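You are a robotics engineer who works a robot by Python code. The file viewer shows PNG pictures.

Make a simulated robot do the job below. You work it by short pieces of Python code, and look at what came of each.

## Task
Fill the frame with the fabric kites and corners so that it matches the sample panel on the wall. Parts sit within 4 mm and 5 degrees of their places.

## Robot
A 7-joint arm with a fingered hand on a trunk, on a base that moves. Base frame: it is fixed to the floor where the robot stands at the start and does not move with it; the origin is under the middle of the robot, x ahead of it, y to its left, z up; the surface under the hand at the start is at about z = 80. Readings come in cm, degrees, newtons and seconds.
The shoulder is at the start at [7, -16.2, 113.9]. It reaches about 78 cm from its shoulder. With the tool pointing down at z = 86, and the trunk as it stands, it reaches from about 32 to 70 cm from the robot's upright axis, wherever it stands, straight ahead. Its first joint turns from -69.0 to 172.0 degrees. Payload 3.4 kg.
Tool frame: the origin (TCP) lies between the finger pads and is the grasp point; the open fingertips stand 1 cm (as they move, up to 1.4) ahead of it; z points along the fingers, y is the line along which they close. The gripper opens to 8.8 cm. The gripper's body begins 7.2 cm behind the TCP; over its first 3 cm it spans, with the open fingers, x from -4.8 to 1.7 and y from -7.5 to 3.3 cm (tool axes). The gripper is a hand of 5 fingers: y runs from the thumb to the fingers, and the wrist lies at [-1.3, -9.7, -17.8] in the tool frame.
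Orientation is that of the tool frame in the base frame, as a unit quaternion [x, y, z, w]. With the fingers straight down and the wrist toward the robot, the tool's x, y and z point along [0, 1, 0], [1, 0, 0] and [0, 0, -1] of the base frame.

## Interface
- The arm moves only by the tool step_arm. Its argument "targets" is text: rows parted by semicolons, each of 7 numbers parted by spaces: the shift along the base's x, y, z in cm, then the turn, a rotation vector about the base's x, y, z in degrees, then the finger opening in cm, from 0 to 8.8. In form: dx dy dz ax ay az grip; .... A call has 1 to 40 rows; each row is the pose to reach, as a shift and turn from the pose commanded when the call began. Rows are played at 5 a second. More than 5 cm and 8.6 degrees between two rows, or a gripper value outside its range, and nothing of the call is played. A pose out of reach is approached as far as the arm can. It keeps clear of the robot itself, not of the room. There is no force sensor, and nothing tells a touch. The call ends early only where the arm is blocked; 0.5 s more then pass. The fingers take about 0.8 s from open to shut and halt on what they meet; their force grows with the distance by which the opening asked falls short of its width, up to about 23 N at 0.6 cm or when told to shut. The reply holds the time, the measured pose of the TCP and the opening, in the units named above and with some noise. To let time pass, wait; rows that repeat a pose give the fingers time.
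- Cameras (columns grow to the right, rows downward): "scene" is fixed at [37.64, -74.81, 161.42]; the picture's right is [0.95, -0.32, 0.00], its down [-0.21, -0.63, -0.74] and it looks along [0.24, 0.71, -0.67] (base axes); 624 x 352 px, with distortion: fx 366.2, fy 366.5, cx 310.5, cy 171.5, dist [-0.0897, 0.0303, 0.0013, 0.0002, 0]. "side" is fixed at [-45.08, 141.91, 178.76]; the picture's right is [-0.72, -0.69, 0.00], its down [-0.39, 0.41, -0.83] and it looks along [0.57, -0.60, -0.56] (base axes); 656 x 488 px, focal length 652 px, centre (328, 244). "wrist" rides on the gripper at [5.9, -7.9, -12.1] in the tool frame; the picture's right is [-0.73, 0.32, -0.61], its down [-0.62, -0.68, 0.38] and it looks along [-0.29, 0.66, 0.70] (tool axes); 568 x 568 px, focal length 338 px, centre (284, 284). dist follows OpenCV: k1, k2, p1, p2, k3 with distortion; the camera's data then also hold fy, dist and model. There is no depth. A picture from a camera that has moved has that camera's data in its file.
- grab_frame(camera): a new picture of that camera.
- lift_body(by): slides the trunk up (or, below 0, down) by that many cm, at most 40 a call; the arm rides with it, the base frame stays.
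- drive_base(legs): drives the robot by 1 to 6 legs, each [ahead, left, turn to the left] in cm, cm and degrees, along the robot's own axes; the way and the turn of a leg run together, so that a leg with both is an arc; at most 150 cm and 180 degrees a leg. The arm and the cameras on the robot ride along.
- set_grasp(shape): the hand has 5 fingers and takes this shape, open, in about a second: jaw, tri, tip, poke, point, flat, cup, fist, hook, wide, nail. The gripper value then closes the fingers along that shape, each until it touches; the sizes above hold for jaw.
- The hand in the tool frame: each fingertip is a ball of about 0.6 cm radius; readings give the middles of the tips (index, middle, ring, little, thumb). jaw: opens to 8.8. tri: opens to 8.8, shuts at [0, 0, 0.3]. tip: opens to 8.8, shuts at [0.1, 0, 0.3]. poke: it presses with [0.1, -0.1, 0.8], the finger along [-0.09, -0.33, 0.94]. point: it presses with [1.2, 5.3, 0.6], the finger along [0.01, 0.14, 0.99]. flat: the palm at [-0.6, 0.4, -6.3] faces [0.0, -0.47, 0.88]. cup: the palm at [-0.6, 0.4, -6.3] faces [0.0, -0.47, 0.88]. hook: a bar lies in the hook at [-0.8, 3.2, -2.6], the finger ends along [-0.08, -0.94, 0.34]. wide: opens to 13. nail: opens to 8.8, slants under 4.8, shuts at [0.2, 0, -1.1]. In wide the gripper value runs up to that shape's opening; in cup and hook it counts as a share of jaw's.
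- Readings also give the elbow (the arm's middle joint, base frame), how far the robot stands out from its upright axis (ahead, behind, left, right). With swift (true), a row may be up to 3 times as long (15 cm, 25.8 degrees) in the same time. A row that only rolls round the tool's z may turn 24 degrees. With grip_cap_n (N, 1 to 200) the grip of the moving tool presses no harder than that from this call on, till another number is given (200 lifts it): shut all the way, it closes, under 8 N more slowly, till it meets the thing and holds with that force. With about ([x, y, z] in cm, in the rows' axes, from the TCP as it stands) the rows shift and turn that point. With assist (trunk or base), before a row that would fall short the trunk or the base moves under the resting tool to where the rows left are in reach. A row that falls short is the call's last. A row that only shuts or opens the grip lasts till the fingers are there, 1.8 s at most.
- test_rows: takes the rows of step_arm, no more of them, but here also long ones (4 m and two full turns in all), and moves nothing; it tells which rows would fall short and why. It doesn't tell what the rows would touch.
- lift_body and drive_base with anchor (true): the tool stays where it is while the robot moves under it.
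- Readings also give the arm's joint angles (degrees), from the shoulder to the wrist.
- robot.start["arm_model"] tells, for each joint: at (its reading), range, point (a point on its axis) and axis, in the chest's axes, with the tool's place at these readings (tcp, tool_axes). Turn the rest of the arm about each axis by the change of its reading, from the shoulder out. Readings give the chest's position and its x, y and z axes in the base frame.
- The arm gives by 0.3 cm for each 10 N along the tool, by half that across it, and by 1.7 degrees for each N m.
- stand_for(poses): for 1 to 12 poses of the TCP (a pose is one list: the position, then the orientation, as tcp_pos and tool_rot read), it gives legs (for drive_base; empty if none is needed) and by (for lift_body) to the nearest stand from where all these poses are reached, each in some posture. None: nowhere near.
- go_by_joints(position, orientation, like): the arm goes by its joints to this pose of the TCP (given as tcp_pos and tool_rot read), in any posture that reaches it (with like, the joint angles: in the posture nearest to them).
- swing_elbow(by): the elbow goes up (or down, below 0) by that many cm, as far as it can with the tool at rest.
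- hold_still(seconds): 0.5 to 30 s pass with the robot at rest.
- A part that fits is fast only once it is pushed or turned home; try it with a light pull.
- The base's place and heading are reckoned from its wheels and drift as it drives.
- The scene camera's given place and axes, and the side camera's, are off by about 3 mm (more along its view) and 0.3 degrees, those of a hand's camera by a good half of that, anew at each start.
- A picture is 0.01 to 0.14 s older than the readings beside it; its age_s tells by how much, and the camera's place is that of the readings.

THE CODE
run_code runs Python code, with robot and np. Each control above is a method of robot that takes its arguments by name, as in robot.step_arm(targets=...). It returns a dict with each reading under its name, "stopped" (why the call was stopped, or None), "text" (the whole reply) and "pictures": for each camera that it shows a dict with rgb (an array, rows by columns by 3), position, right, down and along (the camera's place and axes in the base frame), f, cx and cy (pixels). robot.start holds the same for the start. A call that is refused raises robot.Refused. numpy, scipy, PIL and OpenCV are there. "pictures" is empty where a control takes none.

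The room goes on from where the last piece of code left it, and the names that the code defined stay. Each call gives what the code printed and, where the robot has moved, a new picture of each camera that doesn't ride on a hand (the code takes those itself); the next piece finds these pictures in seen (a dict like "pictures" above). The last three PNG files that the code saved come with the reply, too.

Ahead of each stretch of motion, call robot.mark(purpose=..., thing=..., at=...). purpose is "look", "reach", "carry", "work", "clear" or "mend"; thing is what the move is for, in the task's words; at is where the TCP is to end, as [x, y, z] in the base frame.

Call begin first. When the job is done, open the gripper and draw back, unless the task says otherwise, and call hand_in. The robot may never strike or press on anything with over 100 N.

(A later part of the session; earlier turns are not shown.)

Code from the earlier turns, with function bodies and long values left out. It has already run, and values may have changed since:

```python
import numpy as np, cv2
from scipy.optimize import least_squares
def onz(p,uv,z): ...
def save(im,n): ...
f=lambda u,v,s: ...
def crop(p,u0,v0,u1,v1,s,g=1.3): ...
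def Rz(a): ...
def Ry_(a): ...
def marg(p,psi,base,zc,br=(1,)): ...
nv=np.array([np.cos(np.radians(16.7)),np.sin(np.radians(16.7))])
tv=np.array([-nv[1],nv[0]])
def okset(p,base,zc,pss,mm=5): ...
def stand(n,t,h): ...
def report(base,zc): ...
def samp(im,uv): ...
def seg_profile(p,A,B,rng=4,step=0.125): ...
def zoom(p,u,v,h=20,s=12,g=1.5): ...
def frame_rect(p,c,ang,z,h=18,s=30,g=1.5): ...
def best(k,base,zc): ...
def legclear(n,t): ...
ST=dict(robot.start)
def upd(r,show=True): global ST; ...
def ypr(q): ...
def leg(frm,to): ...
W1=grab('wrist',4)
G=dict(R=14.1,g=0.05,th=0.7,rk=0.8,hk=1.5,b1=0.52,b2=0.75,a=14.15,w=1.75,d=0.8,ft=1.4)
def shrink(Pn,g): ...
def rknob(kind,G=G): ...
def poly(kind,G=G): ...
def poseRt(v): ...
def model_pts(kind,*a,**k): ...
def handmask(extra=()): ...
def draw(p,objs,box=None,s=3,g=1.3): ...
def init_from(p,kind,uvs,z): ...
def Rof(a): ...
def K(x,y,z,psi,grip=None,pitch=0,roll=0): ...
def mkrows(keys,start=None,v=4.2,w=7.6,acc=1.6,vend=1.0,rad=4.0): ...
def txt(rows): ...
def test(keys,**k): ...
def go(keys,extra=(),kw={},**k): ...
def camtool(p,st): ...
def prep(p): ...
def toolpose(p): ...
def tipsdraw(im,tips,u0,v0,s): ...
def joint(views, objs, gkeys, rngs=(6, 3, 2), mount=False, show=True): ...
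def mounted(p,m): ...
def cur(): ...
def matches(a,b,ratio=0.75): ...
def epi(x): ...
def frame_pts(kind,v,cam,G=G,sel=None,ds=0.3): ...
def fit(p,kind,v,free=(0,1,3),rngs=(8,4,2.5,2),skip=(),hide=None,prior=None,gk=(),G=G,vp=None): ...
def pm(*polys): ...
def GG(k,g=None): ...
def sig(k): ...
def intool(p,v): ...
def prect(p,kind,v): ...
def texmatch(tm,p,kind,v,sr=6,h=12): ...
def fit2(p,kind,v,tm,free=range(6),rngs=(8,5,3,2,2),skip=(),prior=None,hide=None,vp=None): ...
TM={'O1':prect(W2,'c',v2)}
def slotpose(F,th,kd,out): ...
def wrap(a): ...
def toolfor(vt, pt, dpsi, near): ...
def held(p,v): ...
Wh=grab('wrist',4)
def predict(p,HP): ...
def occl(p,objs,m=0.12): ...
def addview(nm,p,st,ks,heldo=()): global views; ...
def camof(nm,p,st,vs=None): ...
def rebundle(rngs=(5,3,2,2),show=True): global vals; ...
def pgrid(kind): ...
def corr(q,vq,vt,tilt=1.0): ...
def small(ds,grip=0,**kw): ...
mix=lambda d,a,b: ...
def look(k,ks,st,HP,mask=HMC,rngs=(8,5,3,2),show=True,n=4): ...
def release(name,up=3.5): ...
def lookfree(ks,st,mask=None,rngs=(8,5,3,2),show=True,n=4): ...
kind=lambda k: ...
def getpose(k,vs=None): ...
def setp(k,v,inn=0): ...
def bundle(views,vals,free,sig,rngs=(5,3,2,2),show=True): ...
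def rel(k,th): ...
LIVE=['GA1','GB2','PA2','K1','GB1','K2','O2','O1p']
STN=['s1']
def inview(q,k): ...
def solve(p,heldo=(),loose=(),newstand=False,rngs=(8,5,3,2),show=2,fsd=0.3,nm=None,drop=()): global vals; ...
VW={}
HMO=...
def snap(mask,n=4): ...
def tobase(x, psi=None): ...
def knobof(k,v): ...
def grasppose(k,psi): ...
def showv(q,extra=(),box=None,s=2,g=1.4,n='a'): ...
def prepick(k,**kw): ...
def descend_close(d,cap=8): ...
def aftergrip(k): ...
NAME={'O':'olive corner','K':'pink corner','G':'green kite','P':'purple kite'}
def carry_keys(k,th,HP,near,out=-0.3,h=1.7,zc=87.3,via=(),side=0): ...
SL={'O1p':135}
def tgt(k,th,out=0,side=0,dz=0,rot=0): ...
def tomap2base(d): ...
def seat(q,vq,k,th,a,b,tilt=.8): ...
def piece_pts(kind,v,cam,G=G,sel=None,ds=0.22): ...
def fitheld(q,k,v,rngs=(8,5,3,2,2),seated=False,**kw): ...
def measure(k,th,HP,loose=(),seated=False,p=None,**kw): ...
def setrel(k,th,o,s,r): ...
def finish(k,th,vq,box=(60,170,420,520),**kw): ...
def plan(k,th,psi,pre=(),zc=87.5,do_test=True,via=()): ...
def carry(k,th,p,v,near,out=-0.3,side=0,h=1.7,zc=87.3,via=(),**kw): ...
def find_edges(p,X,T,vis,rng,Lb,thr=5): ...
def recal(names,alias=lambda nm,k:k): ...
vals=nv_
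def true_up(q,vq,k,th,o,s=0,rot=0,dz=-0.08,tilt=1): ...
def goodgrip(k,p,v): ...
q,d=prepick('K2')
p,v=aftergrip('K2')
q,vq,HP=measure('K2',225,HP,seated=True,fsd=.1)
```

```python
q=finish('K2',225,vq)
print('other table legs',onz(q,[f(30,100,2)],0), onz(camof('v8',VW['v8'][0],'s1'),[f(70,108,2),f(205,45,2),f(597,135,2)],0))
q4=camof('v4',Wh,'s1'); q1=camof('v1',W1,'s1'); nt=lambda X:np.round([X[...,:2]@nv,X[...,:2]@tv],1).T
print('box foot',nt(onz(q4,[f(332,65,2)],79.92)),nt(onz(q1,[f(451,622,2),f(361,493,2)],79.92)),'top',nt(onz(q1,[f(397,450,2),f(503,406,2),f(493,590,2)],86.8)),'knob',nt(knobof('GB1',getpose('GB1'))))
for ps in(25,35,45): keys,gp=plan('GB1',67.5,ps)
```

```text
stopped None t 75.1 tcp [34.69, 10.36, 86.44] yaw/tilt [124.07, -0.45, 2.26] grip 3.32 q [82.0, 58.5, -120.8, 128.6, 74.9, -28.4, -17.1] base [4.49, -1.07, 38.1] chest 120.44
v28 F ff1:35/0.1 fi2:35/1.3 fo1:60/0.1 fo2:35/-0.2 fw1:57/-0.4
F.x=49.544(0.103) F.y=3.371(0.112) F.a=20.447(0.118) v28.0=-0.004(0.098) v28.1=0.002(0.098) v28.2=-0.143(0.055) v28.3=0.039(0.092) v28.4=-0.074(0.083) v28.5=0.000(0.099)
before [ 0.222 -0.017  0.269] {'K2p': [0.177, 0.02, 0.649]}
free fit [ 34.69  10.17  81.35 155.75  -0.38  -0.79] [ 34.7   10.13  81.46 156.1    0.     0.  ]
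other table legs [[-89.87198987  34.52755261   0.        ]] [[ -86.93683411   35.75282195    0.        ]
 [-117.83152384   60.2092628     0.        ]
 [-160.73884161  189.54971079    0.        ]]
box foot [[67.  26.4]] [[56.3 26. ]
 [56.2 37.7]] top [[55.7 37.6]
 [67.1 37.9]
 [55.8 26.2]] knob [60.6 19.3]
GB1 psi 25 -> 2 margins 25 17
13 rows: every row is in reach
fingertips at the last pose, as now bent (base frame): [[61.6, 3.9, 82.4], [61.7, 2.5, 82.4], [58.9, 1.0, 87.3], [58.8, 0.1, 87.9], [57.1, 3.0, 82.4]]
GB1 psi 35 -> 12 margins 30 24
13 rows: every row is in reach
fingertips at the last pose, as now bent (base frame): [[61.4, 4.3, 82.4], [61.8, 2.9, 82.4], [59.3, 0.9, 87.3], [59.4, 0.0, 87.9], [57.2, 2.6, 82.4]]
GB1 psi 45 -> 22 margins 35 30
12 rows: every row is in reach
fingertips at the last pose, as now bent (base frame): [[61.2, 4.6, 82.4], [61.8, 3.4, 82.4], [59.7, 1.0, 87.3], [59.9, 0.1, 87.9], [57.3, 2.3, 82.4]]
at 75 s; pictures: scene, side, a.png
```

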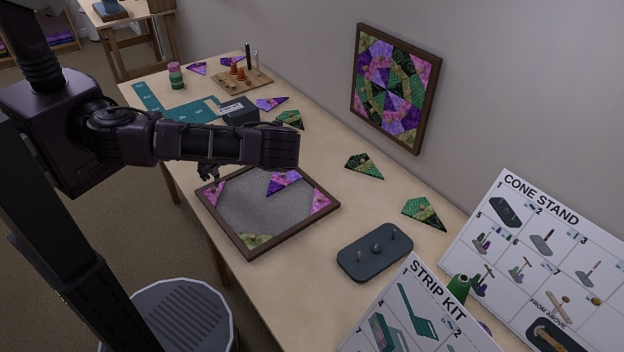

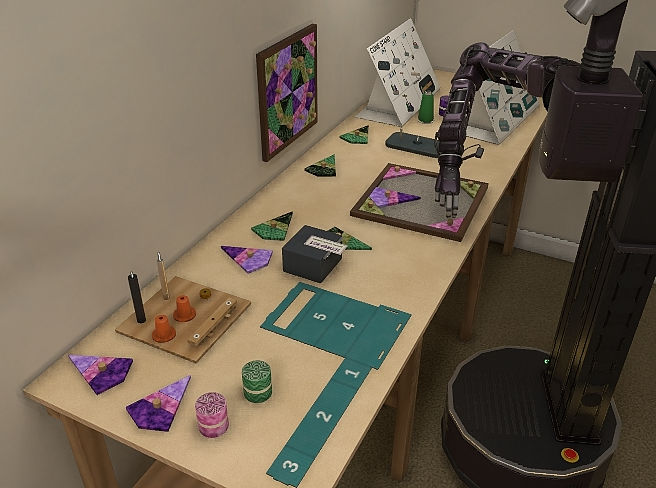

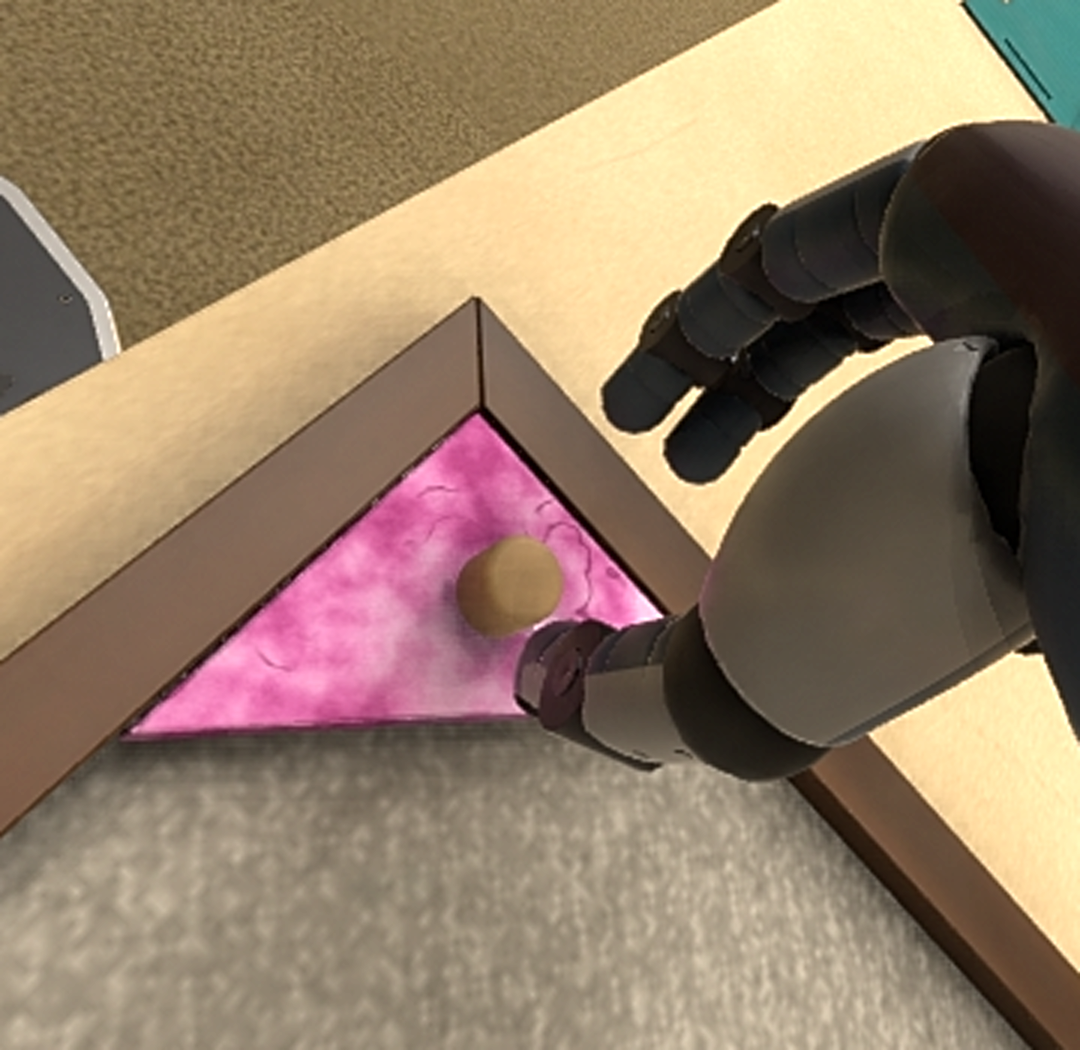

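```python
vals.update({'F.x':49.47,'F.y':3.44,'F.a':20.38})
keys,gp=plan('GB1',67.5,35,do_test=False,zc=88.5)
robot.mark(purpose='reach',thing='green kite',at=gp[:3].round(1).tolist()); r=go(keys); q,d=prepick('GB1')
```

```text
GB1 psi 35 -> 12 margins 30 24
stopped None t 79.0 tcp [52.5, 35.88, 85.84] yaw/tilt [34.82, -0.05, 0.15] grip 3.48 q [68.2, 15.6, -88.9, 72.8, 35.1, -64.9, 73.8] base [4.49, -1.07, 38.1] chest 120.61
v29 F fb1:9/0.0 fo0:15/0.0 fv1:8/-0.2 fw0:2/-0.4
F.x=49.405(0.123) F.y=3.492(0.084) F.a=20.394(0.329) v29.0=0.025(0.068) v29.1=0.033(0.069) v29.2=-0.035(0.026) v29.3=0.002(0.085) v29.4=0.004(0.070) v29.5=0.020(0.090)
GB1 [52.06 35.82 80.69 20.42  0.    0.  ] [52.05 35.82 80.69 20.42  0.    0.  ] {'n': 198, 'of': 198, 'rms': 0.17, 'sd': [0.009, 0.004, 0.013, 0.048], 'per': 'kbase0:10/0.0 knob0:12/0.1 kside0:8/-0.0 l1:20/0.2 l2:7/0.3 s3:62/0.1 t0:44/0.0 t1:14/-0.0 t2:21/-0.0'}
move [ 0.2   0.16 -3.86 -0.16 -0.    0.  ]
at 79 s; pictures: scene, side, a.png
```

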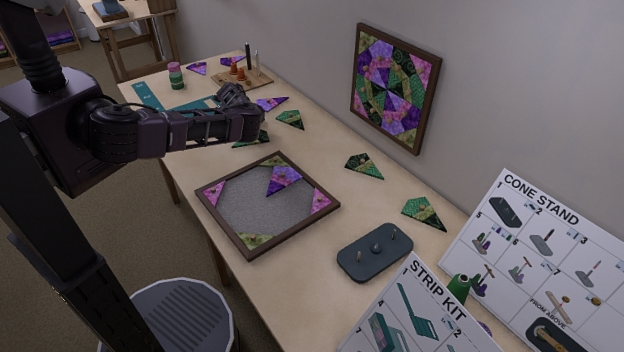

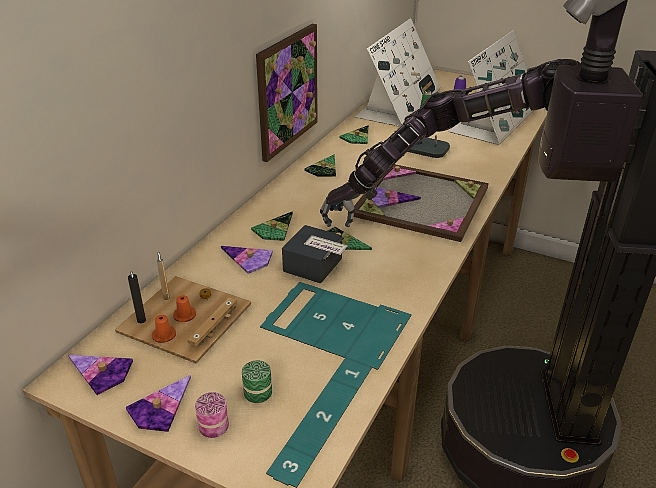

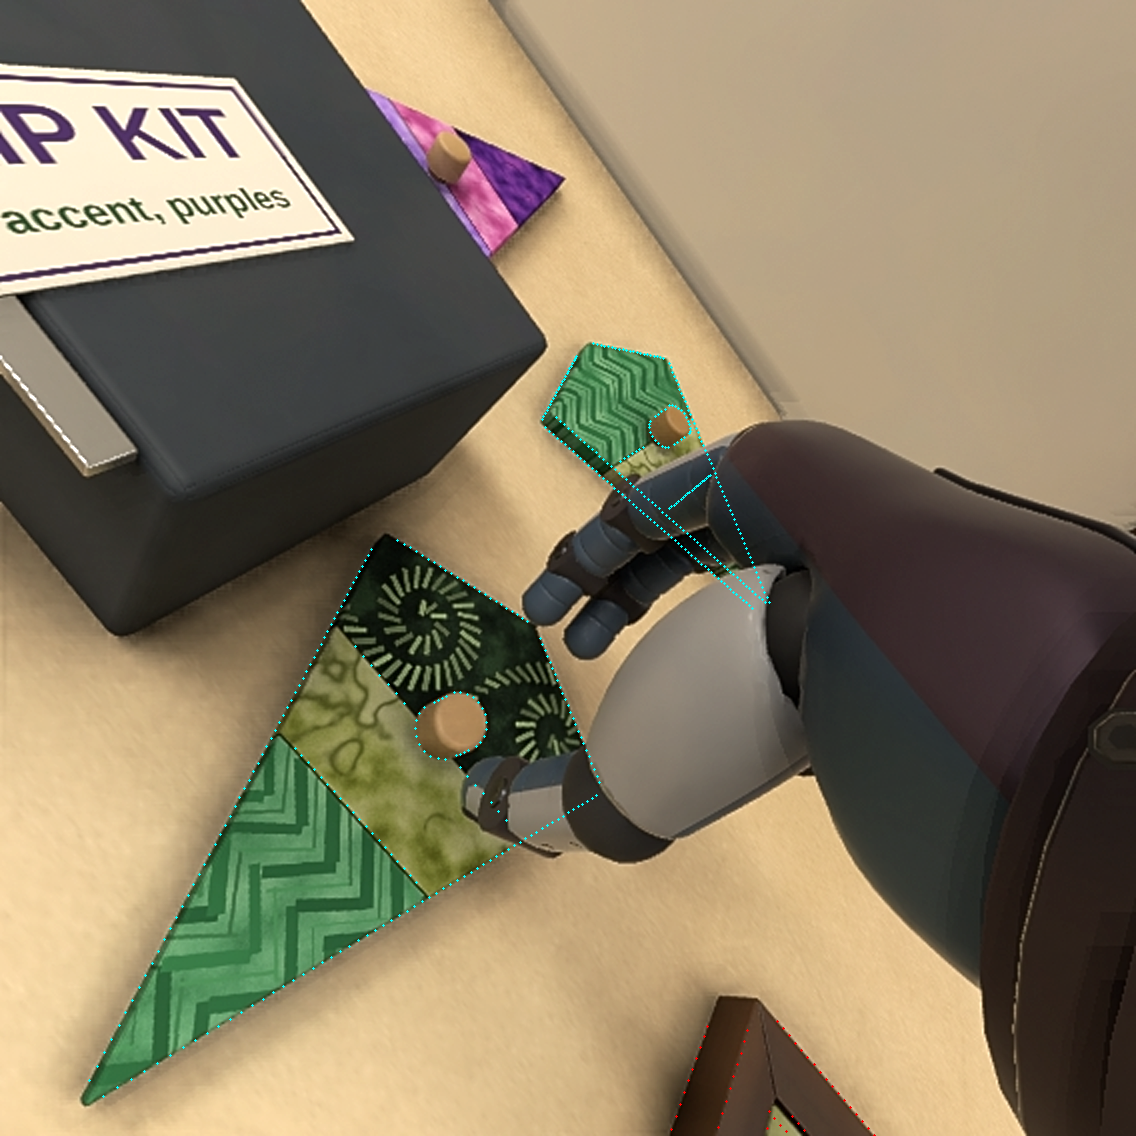

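```python
from scipy.optimize import linprog
THS=[22.5+45*i for i in range(8)]+[45,135,225,315]
def lpoly(th,e):
    kd='c' if th%45==0 else 'k'; a=th-90; t=(Rz(a)@[rknob(kd)+e[0],e[1],0])[:2]; return poly(kd)@Rz(a+e[2])[:2,:2].T+t
def sd_edge(A,B,Pt):
    d=(B-A)/np.linalg.norm(B-A); return (Pt-A)@np.array([d[1],-d[0]])
def allgaps(E):
    Pg={th:lpoly(th,E[th]) for th in E}; out=[]
    for th in E:
        Pn=Pg[th]
        for x in (Pn[1:] if th%45 else Pn):
            for j in(0,1):
                if abs(x[j])>13.3: out.append((th,'rim',G['a']-abs(x[j])))
        if th%45:
            t2=(th+45)%360
            if t2 in E:
                for x in Pg[t2][[0,1]]: out.append((th,t2,sd_edge(Pn[3],Pn[0],x)))
            tc=th+22.5 if (th+22.5)%90==45 else th-22.5
            if tc in E:
                for x in Pn[[2,3] if tc>th else [1,2]]: out.append((th,tc,sd_edge(Pg[tc][2],Pg[tc][0],x)))
    return out
def placed(): return {SL[n]:rel(n,SL[n]) for n in SL}
def layout(show=True):
    Pl=placed(); fr=[th for th in THS if th not in Pl]; base={th:np.array([.12,0,0]) for th in fr}
    g0=allgaps({**Pl,**base}); use=[i for i,g in enumerate(g0) if g[0] in fr or g[1] in fr]; b=np.array([g0[i][2] for i in use]); J=[]
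    for th in fr:
        for j in range(3):
            E={**Pl,**base}; E[th]=base[th]+np.eye(3)[j]*.01; g1=allgaps(E); J.append((np.array([g1[i][2] for i in use])-b)/.01)
    J=np.array(J).T; wt=np.array([.6 if g0[i][1]=='rim' else(.8 if g0[i][1]%45==0 else 1) for i in use])
    s=least_squares(lambda x:np.r_[np.exp(-(b+J@x)/wt/.1),x*np.tile([.1,.3,.05],len(fr))],np.zeros(J.shape[1])).x
    T={th:(base[th]+s[3*i:3*i+3]).round(3) for i,th in enumerate(fr)}
    if show: print('targets',{k:v.tolist() for k,v in T.items()},'min gap',(b+J@s).min().round(3))
    return T
def gaps(th,e):
    E={**placed(),th:np.array(e)}; o={}
    for a,b,g in allgaps(E):
        if a==th or b==th: o.setdefault(b if a==th else a,[]).append(round(float(g),2))
    return o
T=layout(); print(gaps(67.5,T[67.5]),gaps(67.5,[-.3,-.4,0]))
r=descend_close(d); p,v=aftergrip('GB1')
if goodgrip('GB1',p,v):
    HP=carry('GB1',67.5,p,v,12,out=-.3,side=-.4); q,vq,HP=measure('GB1',67.5,HP,fsd=.12)
```

```text
targets {22.5: [0.133, 0.125, 0.161], 67.5: [0.061, 0.127, 0.22], 157.5: [0.094, 0.067, 0.299], 202.5: [0.12, 0.043, 0.254], 247.5: [0.087, 0.021, 0.216], 292.5: [-0.022, 0.052, 0.158], 337.5: [0.038, 0.123, 0.138]} min gap 0.099
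{'rim': [0.11, 0.13], 112.5: [0.16, 0.19], 45.0: [0.3, 0.32]} {'rim': [0.65, 0.65], 112.5: [0.47, 0.56], 45.0: [0.44, 0.44]}
stopped None t 81.5 tcp [52.74, 36.12, 82.15] yaw/tilt [34.97, 0.41, 0.04] grip 0.81 q [64.7, 12.9, -89.3, 65.1, 33.2, -59.7, 72.5] base [4.5, -1.07, 38.1] chest 120.61
[[0.77, 1.12, 0.4], [-0.68, 0.56, 0.44], [-2.09, -0.61, -4.63], [-2.92, -0.67, -5.19], [0.02, -1.43, 0.29]]
[52.31 36.23 80.71 20.19  0.08  0.16] {'n': 215, 'of': 220, 'tex': (110, 0.09), 'sd': [0.003, 0.001, 0.006, 0.024, 0.077, 0.092], 'per': 'b3:62/-0.0 kbase0:5/-0.2 knob0:10/0.3 kside0:4/0.7 l1:20/0.3 l2:7/0.3 t0:43/0.1 t2:16/0.0 w3:48/-0.3'} knob in tool [ 0.36 -0.02  1.42] (array([ 0.47405695, -0.44019927,  1.42576271]), np.float64(-14.607733368890734))
grip ok True
[59.09  2.39 82.97 12.5 ]
stopped None t 84.4 tcp [58.96, 2.31, 84.66] yaw/tilt [12.5, -0.13, -0.34] grip 0.59 q [58.4, 69.6, -90.3, 115.0, 25.7, -64.6, 92.7] base [4.49, -1.07, 38.1] chest 120.32
[[0.79, 0.98, 0.36], [-0.76, 0.51, 0.3], [-2.07, -0.38, -5.51], [-3.13, -0.53, -5.85], [-0.05, -1.09, 0.3]]
v30 F ff3:21/0.4 fo0:52/0.1 fo3:27/0.1 fw0:35/-0.1 fw3:27/-0.2
F.x=49.424(0.058) F.y=3.463(0.063) F.a=20.382(0.100) v30.0=0.069(0.062) v30.1=0.027(0.062) v30.2=-0.077(0.016) v30.3=-0.035(0.054) v30.4=-0.086(0.048) v30.5=-0.015(0.079)
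held [58.38  2.54 83.1   1.4  -0.28 -3.01] {'n': 218, 'of': 220, 'tex': (110, 0.08), 'sd': [0.003, 0.002, 0.006, 0.027, 0.073, 0.091], 'per': 'b3:57/-0.2 kbase0:5/-0.3 knob0:11/0.4 kside0:4/-0.6 l1:20/0.3 l2:7/0.3 t0:39/0.1 t2:18/-0.0 w3:57/-0.3'}
in hand [ 0.44 -0.37  1.45] -10.99  OFF slot (out,side,above rim,rot): [-0.49  -0.593  1.554] 3.52 tilt [-0.28 -3.01]
{'O1p': [0.194, -0.007, 0.572], 'PA2p': [0.202, 0.111, 0.245]}
at 84 s; pictures: scene, side, a.png
```

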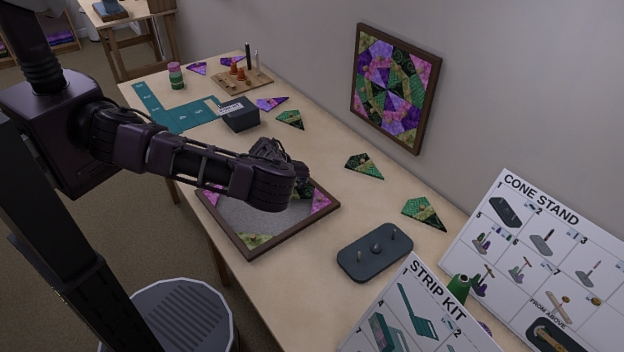

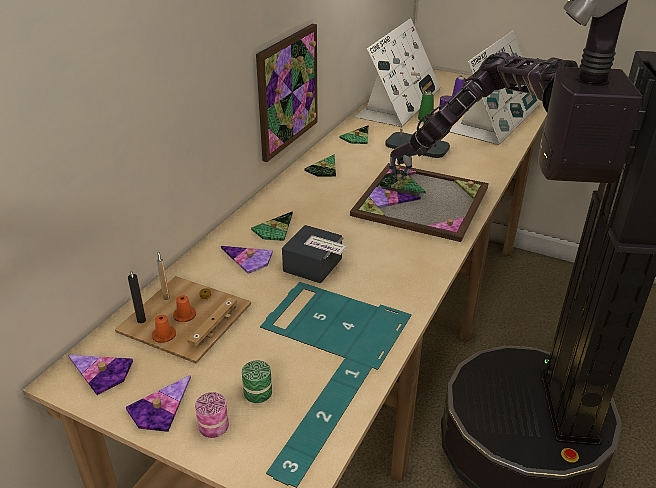

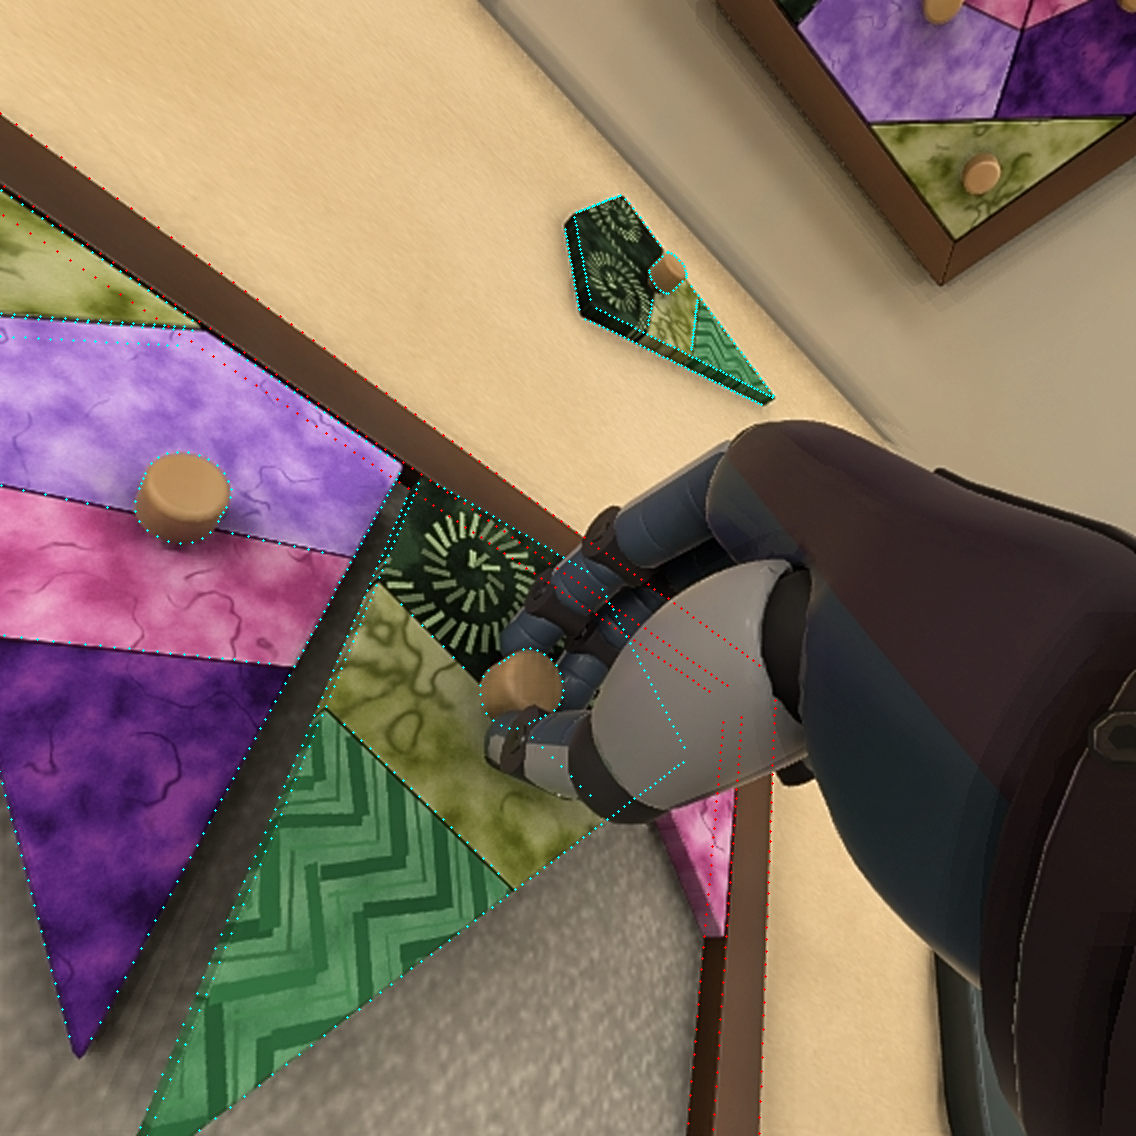

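```python
LAST=(157.5,337.5)
def layout(show=True):
    Pl=placed(); fr=[th for th in THS if th not in Pl]; base={th:np.array([.12,0,0]) for th in fr}
    g0=allgaps({**Pl,**base}); use=[i for i,g in enumerate(g0) if g[0] in fr or g[1] in fr]; b=np.array([g0[i][2] for i in use]); J=[]
    for th in fr:
        for j in range(3):
            E={**Pl,**base}; E[th]=base[th]+np.eye(3)[j]*.01; g1=allgaps(E); J.append((np.array([g1[i][2] for i in use])-b)/.01)
    J=np.array(J).T; wt=np.array([1 if (g0[i][0] in LAST and g0[i][0] in fr) or (g0[i][1] in LAST and g0[i][1] in fr) else .33 for i in use])
    def rs(x):
        e=x.reshape(-1,3)+[.12,0,0]; return np.r_[np.exp(-(b+J@x)/wt/.1),(np.hypot(e[:,0],e[:,1])/.2)**2*.1,e[:,2]*.15]
    s=least_squares(rs,np.zeros(J.shape[1])).x; T={th:(base[th]+s[3*i:3*i+3]).round(3) for i,th in enumerate(fr)}
    if show:
        print('targets',{k:v.tolist() for k,v in T.items()}); ag=allgaps({**Pl,**T})
        for th in LAST: print(th,[(a if a!=th else b_,round(float(g),2)) for a,b_,g in ag if th in(a,b_)])
    return T
T=layout(); print(gaps(67.5,T[67.5]))
def seat(q,vq,k,th,a,b,tilt=1):
    ro=b[2] if len(b)>2 else 0
    d1=tomap2base(corr(q,vq,tgt(k,th,*a,dz=0.25,rot=ro),tilt)); d2=tomap2base(corr(q,vq,tgt(k,th,*b[:2],dz=0.08,rot=ro),tilt)); d3=tomap2base(corr(q,vq,tgt(k,th,*b[:2],dz=-0.06,rot=ro),tilt))
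    print(d1.round(2),d3.round(2)); return small([mix(d1,.6,.15),mix(d1,1,.45),mix(d1,1,.78),d1,(d1+d2)/2,d2,d3])
r=seat(q,vq,'GB1',67.5,(-.25,-.35),T[67.5]); q,vq,HP=measure('GB1',67.5,HP,seated=True,fsd=.15)
```

```text
targets {22.5: [0.139, 0.203, 0.008], 67.5: [0.052, 0.15, 0.032], 157.5: [0.004, 0.107, 0.19], 202.5: [0.15, 0.14, 0.163], 247.5: [0.126, 0.027, 0.125], 292.5: [0.063, -0.05, 0.084], 337.5: [-0.072, 0.092, 0.032]}
157.5 [(112.5, 0.16), (112.5, 0.15), ('rim', 0.17), ('rim', 0.19), (202.5, 0.17), (202.5, 0.17), (135.0, 0.3), (135.0, 0.26)]
337.5 [(292.5, 0.22), (292.5, 0.2), ('rim', 0.25), ('rim', 0.26), (22.5, 0.21), (22.5, 0.21), (315.0, 0.24), (315.0, 0.26)]
{'rim': [0.12, 0.12], 112.5: [0.11, 0.16], 45.0: [0.33, 0.33]}
[ 0.23  0.13 -1.33  3.02  0.26 -3.48] [ 0.55  0.62 -1.64  3.02  0.26 -3.48]
stopped None t 86.1 tcp [59.56, 2.97, 83.08] yaw/tilt [8.91, -0.55, 2.88] grip 0.59 q [55.8, 67.8, -89.6, 111.7, 23.2, -62.4, 98.1] base [4.5, -1.07, 38.1] chest 120.32
v31 F ff3:13/0.5 fo0:47/0.1 fo3:22/0.3 fw0:31/-0.1 fw3:27/-0.2
F.x=49.435(0.061) F.y=3.486(0.067) F.a=20.395(0.105) v31.0=0.019(0.064) v31.1=-0.039(0.065) v31.2=-0.061(0.021) v31.3=-0.073(0.057) v31.4=-0.072(0.050) v31.5=-0.022(0.081)
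held [59.01  3.24 81.55 -2.04 -0.26  0.03] {'n': 150, 'of': 164, 'tex': (110, 0.08), 'sd': [0.003, 0.002, 0.006, 0.025, 0.08, 0.092], 'per': 'kbase0:5/-0.2 knob0:11/0.4 kside0:4/-0.6 l1:20/0.3 l2:7/0.3 t0:39/0.1 t2:4/-1.3 w3:60/-0.1'}
in hand [ 0.44 -0.37  1.45] -10.93  OFF slot (out,side,above rim,rot): [0.104 0.105 0.004] 0.06 tilt [-0.26  0.03]
{'PA2p': [0.198, 0.105, 0.259], 'K1p': [0.278, -0.006, 0.21]}
at 86 s; pictures: scene, side, a.png
```

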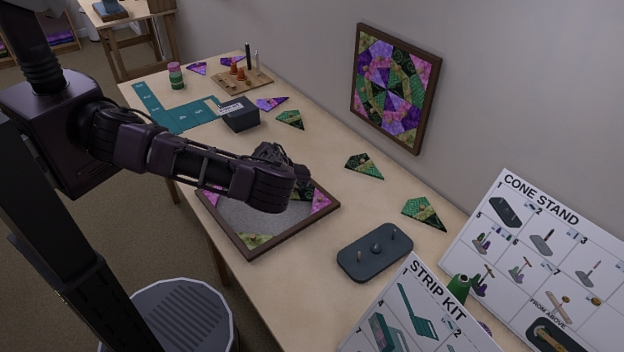

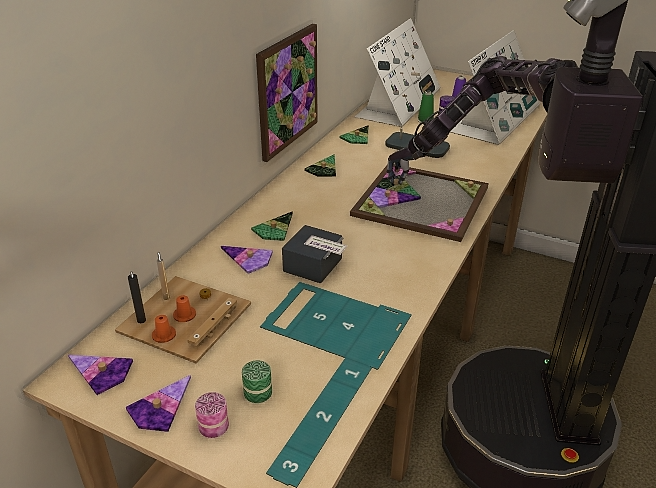

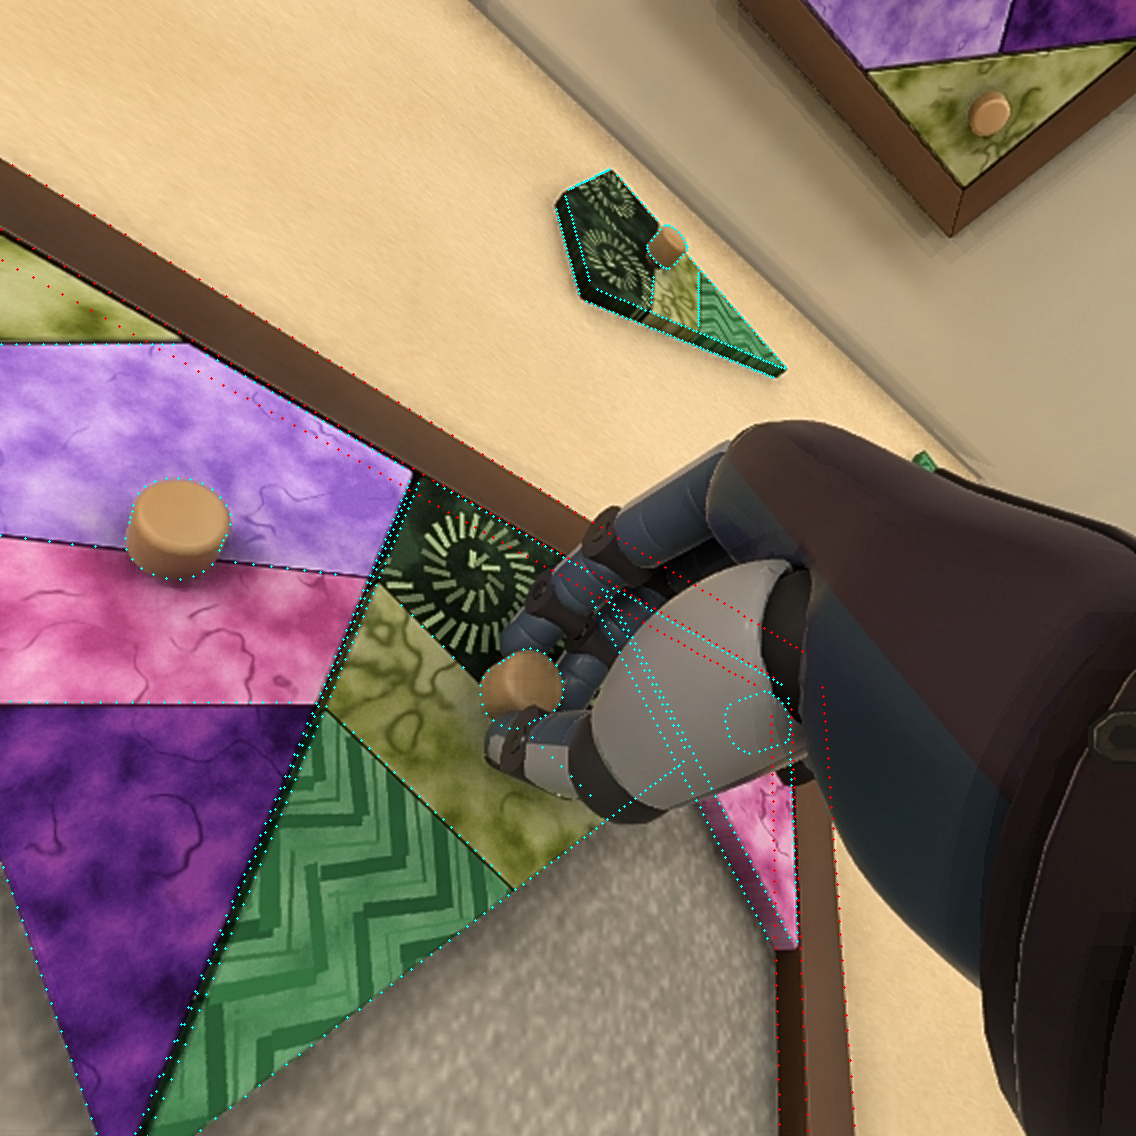

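```python
def release(name,up=3.5,dz=0):
    c=cur(); robot.mark(purpose='clear',thing=name,at=(c[:3]+[0,0,up]).round(1).tolist())
    return small(([[0,0,dz,0,0,0,0]] if dz else [])+[[0,0,dz,0,0,0,2.4],[0,0,0.25,0,0,0,2.6],[0,0,1.0,0,0,0,2.8],[0,0,2.3,0,0,0,3.2],[0,0,up,0,0,0,3.4]])
def finish(k,th,vq,box=(0,100,420,568),**kw):
    dz=float(np.clip(getpose('F')[2]-.07-vq[2],-.15,0)); r=release(NAME[k[0]],dz=dz if dz<-.03 else 0)
    n=k+'p'; setp(n,vq,1); SL[n]=th; LIVE.append(n); TM[n]=TM[k]; b=rel(n,th)
    q=solve(snap(HMO),loose=(n,),fsd=.3,**kw); print('before',b,{m:rel(m,SL[m]).tolist() for m in q['ks'] if m in SL}); 
    G['toponly']=1; print('free fit',fit2(q,kind(n),getpose(n),TM[n],rngs=(2,2))[0].round(2),getpose(n).round(2)); G.pop('toponly')
    save(crop(q,*box,2,1.6),'a'); return q
q=finish('GB1',67.5,vq)
v=init_from(q1,'k',[f(595,405,2),f(487,382,2)],80.69); v,i=fit(q1,'k',v,rngs=(5,3,2),skip=('t1','b1','w1','s1','t2','b2','w2','s2','t3')); print('PA1',v.round(2),i); setp('PA1',v); LIVE.append('PA1')
def best2(k,th,base,zc,lim,step=10,mid=True):
    v=getpose(k); s=slotpose(getpose('F'),th,'k',0); dr=wrap(s[3]-v[3]); a=knobof(k,v); b=knobof(k,s); res=(-99,None)
    for ps in range(lim[0],lim[1]+1,step):
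        m=marg([*a[:2],82],ps,base,zc,(0,))
        if m<=res[0]: continue
        m=min(m,marg([*b[:2],83],ps+dr,base,zc,(0,)))
        if m<=res[0]: continue
        m=min(m,marg([*((a+b)/2)[:2],87],ps+dr/2,base,zc,(0,)))
        if m>res[0]: res=(round(m),ps)
    return res
R2={}
for n in(6,9,12,15,18):
  for t in(-22,-18,-14,-10,-6):
    if legclear(n,t)<4: continue
    for h in(10,20,30,40,50,60):
      for zc in(114,118,122,126): R2[(n,t,h,zc)]=(best2('GA2',202.5,stand(n,t,h),zc,(-20,80)),best2('GB2',247.5,stand(n,t,h),zc,(-20,70)))
for s,o in sorted(R2.items(),key=lambda x:-min(x[1][0][0],x[1][1][0]))[:10]: print(s,o,round(legclear(*s[:2]),1))
print(sorted(R2.items(),key=lambda x:-x[1][0][0])[:4]); print(sorted(R2.items(),key=lambda x:-x[1][1][0])[:4])
```

```text
stopped None t 88.3 tcp [59.62, 2.92, 86.53] yaw/tilt [8.99, -0.63, 2.8] grip 3.29 q [60.1, 70.4, -89.3, 115.8, 27.5, -65.3, 95.5] base [4.49, -1.07, 38.1] chest 120.61
v32 F ff3:17/0.5 fo0:47/0.2 fo3:26/0.1 fw0:50/-0.2 fw3:26/-0.2
F.x=49.429(0.064) F.y=3.518(0.074) F.a=20.350(0.117) v32.0=-0.001(0.068) v32.1=0.032(0.069) v32.2=-0.114(0.017) v32.3=-0.086(0.061) v32.4=-0.088(0.052) v32.5=0.028(0.085)
before [0.104 0.105 0.061] {'PA2p': [0.177, 0.076, 0.195], 'GB1p': [0.114, 0.188, 0.424]}
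free fit [59.03  3.34 81.44 -1.78  0.03 -0.13] [59.02  3.35 81.46 -1.73  0.    0.  ]
PA1 [  63.38   57.81   80.69 -166.81    0.      0.  ] {'n': 88, 'of': 91, 'rms': 0.33, 'sd': [0.036, 0.02, 0.346], 'per': 'kbase0:8/0.2 knob0:12/0.3 kside0:8/0.1 l1:19/0.4 l2:14/0.3 t0:27/0.0'}
(15, -22, 40, 122) ((22, 60), (22, 70)) 6.1
(18, -22, 30, 122) ((22, 60), (24, 70)) 4.3
(18, -22, 20, 118) ((21, 60), (21, 60)) 4.3
(15, -22, 30, 122) ((20, 50), (22, 50)) 6.1
(18, -22, 40, 126) ((20, 60), (25, 70)) 4.3
(18, -22, 50, 126) ((25, 70), (20, 70)) 4.3
(15, -22, 30, 118) ((23, 60), (19, 60)) 6.1
(18, -22, 20, 114) ((24, 70), (19, 70)) 4.3
(18, -18, 40, 126) ((19, 60), (20, 70)) 7.7
(15, -22, 40, 126) ((18, 50), (23, 50)) 6.1
[((18, -22, 50, 126), ((25, 70), (20, 70))), ((18, -22, 20, 114), ((24, 70), (19, 70))), ((15, -22, 30, 118), ((23, 60), (19, 60))), ((18, -22, 30, 118), ((23, 70), (18, 70)))]
[((18, -22, 30, 126), ((-50, -20), (25, 50))), ((18, -22, 40, 126), ((20, 60), (25, 70))), ((18, -22, 30, 122), ((22, 60), (24, 70))), ((15, -22, 40, 126), ((18, 50), (23, 50)))]
at 88 s; pictures: scene, side, a.png
```

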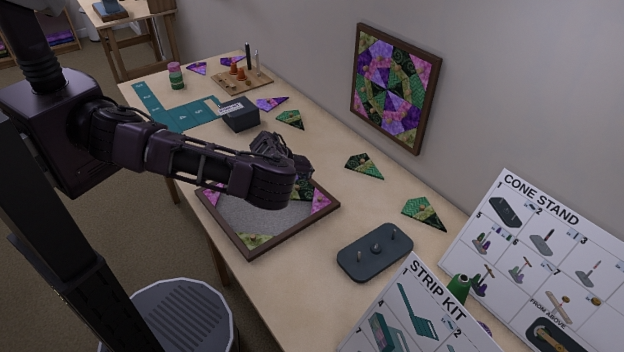

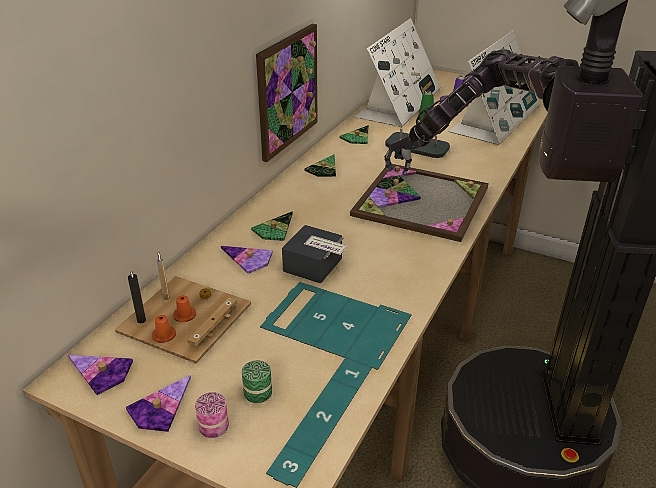

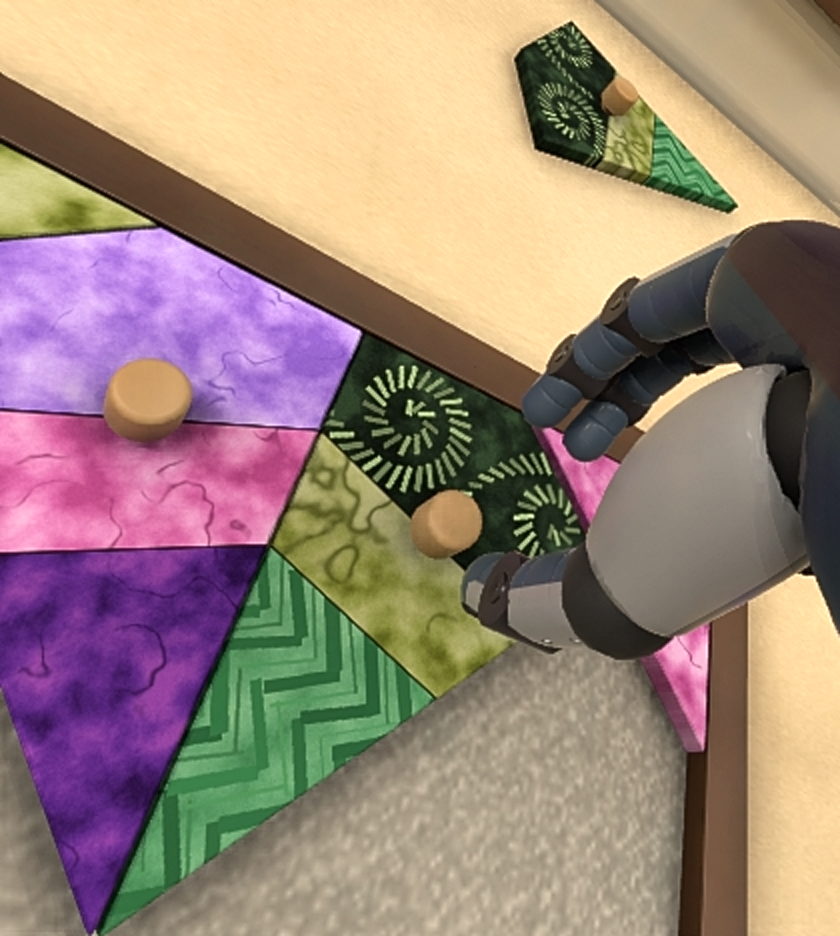

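```python
def drive(*tos):
    frm=list(ST['robot x, y, heading']); legs=[]
    for to in tos:
        tb=tobase([to[0],to[1],0,to[2]]); to=(tb[0],tb[1],tb[3]); legs.append(leg(frm,to)); frm=to
    print(legs); r=upd(robot.drive_base(legs=legs))
    if r['stopped']: print(r['text'])
    old=STN[0]; new='s%d'%(int(old[1:])+1); STN[0]=new
    for e in('.x','.y','.a'): vals[new+e]=vals.get(old+e,0)
    return r
robot.mark(purpose='reach',thing='green kite',at=[92.4,-15.6,82])
r=drive(stand(14.5,-21,38))
q=solve(snap(HMO),newstand=True,fsd=.05,rngs=(20,12,8,5,3,2),show=True); showv(q)
for ps in(40,50,60): keys,gp=plan('GA2',202.5,ps,zc=88)
```

```text
[[2.98, -21.23, -0.1]]
stopped None t 90.2 tcp [74.55, -11.35, 86.54] yaw/tilt [9.15, -0.79, 2.78] grip 3.29 q [60.1, 70.3, -89.3, 115.9, 27.4, -65.4, 95.6] base [19.46, -15.51, 38.6] chest 120.61
v33 F fo0:5/0.0
v33 GB2 b3:54/0.1 kbase0:10/-0.1 knob0:12/-0.2 kside0:8/0.2 l1:20/0.1 l2:8/0.4 t0:56/0.0 w3:53/-0.1
v33 GA2 b2:3/0.0 t0:5/-0.0 t1:22/-0.0 w2:3/-0.0
F.x=49.425(0.043) F.y=3.516(0.049) F.a=20.348(0.073) v33.0=0.001(0.100) v33.1=-0.001(0.100) v33.2=0.039(0.053) v33.3=-0.005(0.089) v33.4=-0.012(0.083) v33.5=-0.001(0.100) s2.x=0.144(0.119) s2.y=-0.158(0.223) s2.a=-0.241(0.227)
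GA2 psi 40 -> 65 margins 42 11
13 rows: every row is in reach
fingertips at the last pose, as now bent (base frame): [[43.0, 13.3, 82.4], [44.2, 12.7, 82.4], [44.3, 9.5, 87.4], [45.1, 9.1, 87.9], [41.7, 8.9, 82.4]]
GA2 psi 50 -> 75 margins 31 17
13 rows: every row is in reach
fingertips at the last pose, as now bent (base frame): [[42.6, 13.4, 82.4], [43.9, 13.0, 82.4], [44.5, 9.8, 87.4], [45.4, 9.5, 87.9], [42.1, 8.7, 82.4]]
GA2 psi 60 -> 85 margins -99 22
13 rows: every row is in reach
fingertips at the last pose, as now bent (base frame): [[42.1, 13.3, 82.4], [43.5, 13.2, 82.4], [44.7, 10.2, 87.4], [45.6, 10.0, 87.9], [42.5, 8.7, 82.4]]
at 90 s; pictures: scene, side, a.png
```

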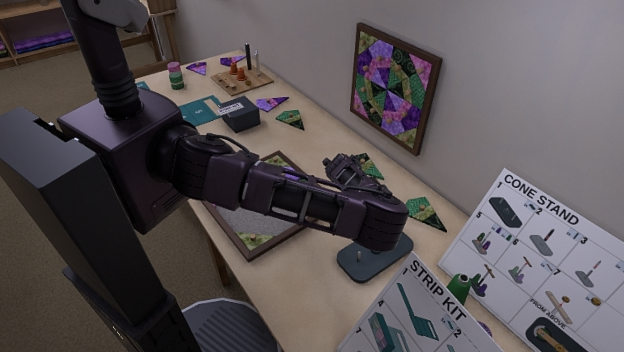

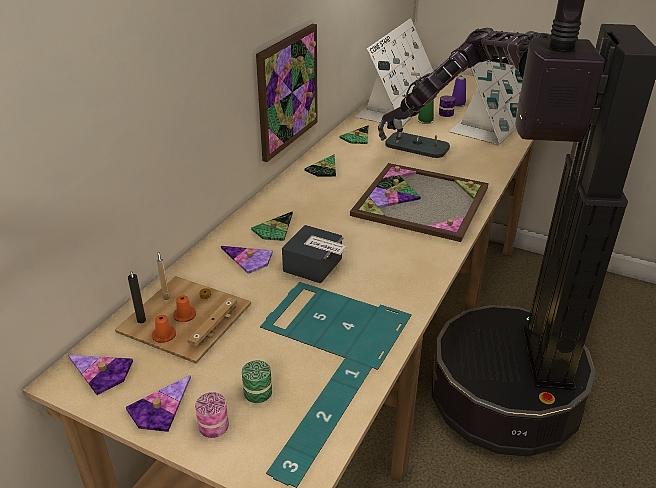

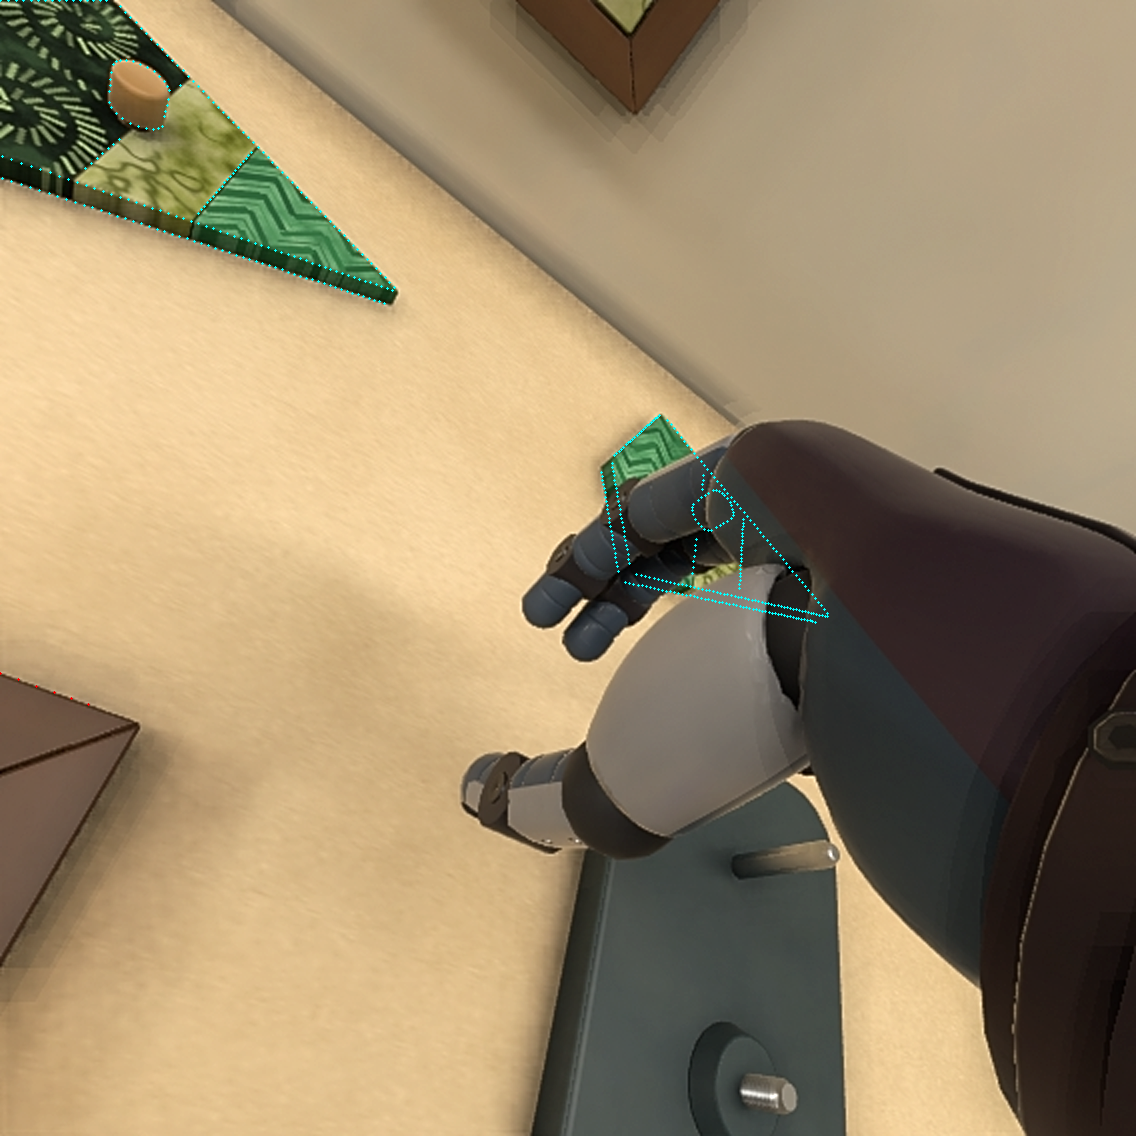

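```python
keys,gp=plan('GA2',202.5,48,do_test=False,zc=87)
robot.mark(purpose='reach',thing='green kite',at=gp[:3].round(1).tolist()); r=go(keys); print(r['elbow']); q,d=prepick('GA2',drop=('F',))
```

```text
GA2 psi 48 -> 73 margins 33 15
stopped None t 92.3 tcp [92.8, -15.18, 85.93] yaw/tilt [47.91, 0.11, -0.04] grip 3.48 q [64.5, 56.9, -82.2, 47.4, 108.6, -36.9, -31.8] base [19.45, -15.51, 38.6] chest 120.6
[63.96, -32.02, 112.72]
v34.0=0.025(0.069) v34.1=0.018(0.070) v34.2=-0.062(0.024) v34.3=-0.012(0.073) v34.4=0.042(0.088) v34.5=0.005(0.090)
GA2 [ 92.42 -15.95  80.69 107.48   0.     0.  ] [ 92.42 -15.95  80.69 107.48   0.     0.  ] {'n': 243, 'of': 264, 'rms': 0.17, 'sd': [0.004, 0.003, 0.01, 0.031], 'per': 'b3:62/0.2 kbase0:10/0.1 knob0:12/0.1 kside0:8/0.0 l1:0/1.4 l2:1/1.3 t0:44/-0.0 t1:24/0.1 t2:24/-0.1 w3:58/-0.2'}
move [-0.37  0.23 -3.93  0.18 -0.02 -0.  ]
at 92 s; pictures: scene, side, a.png
```

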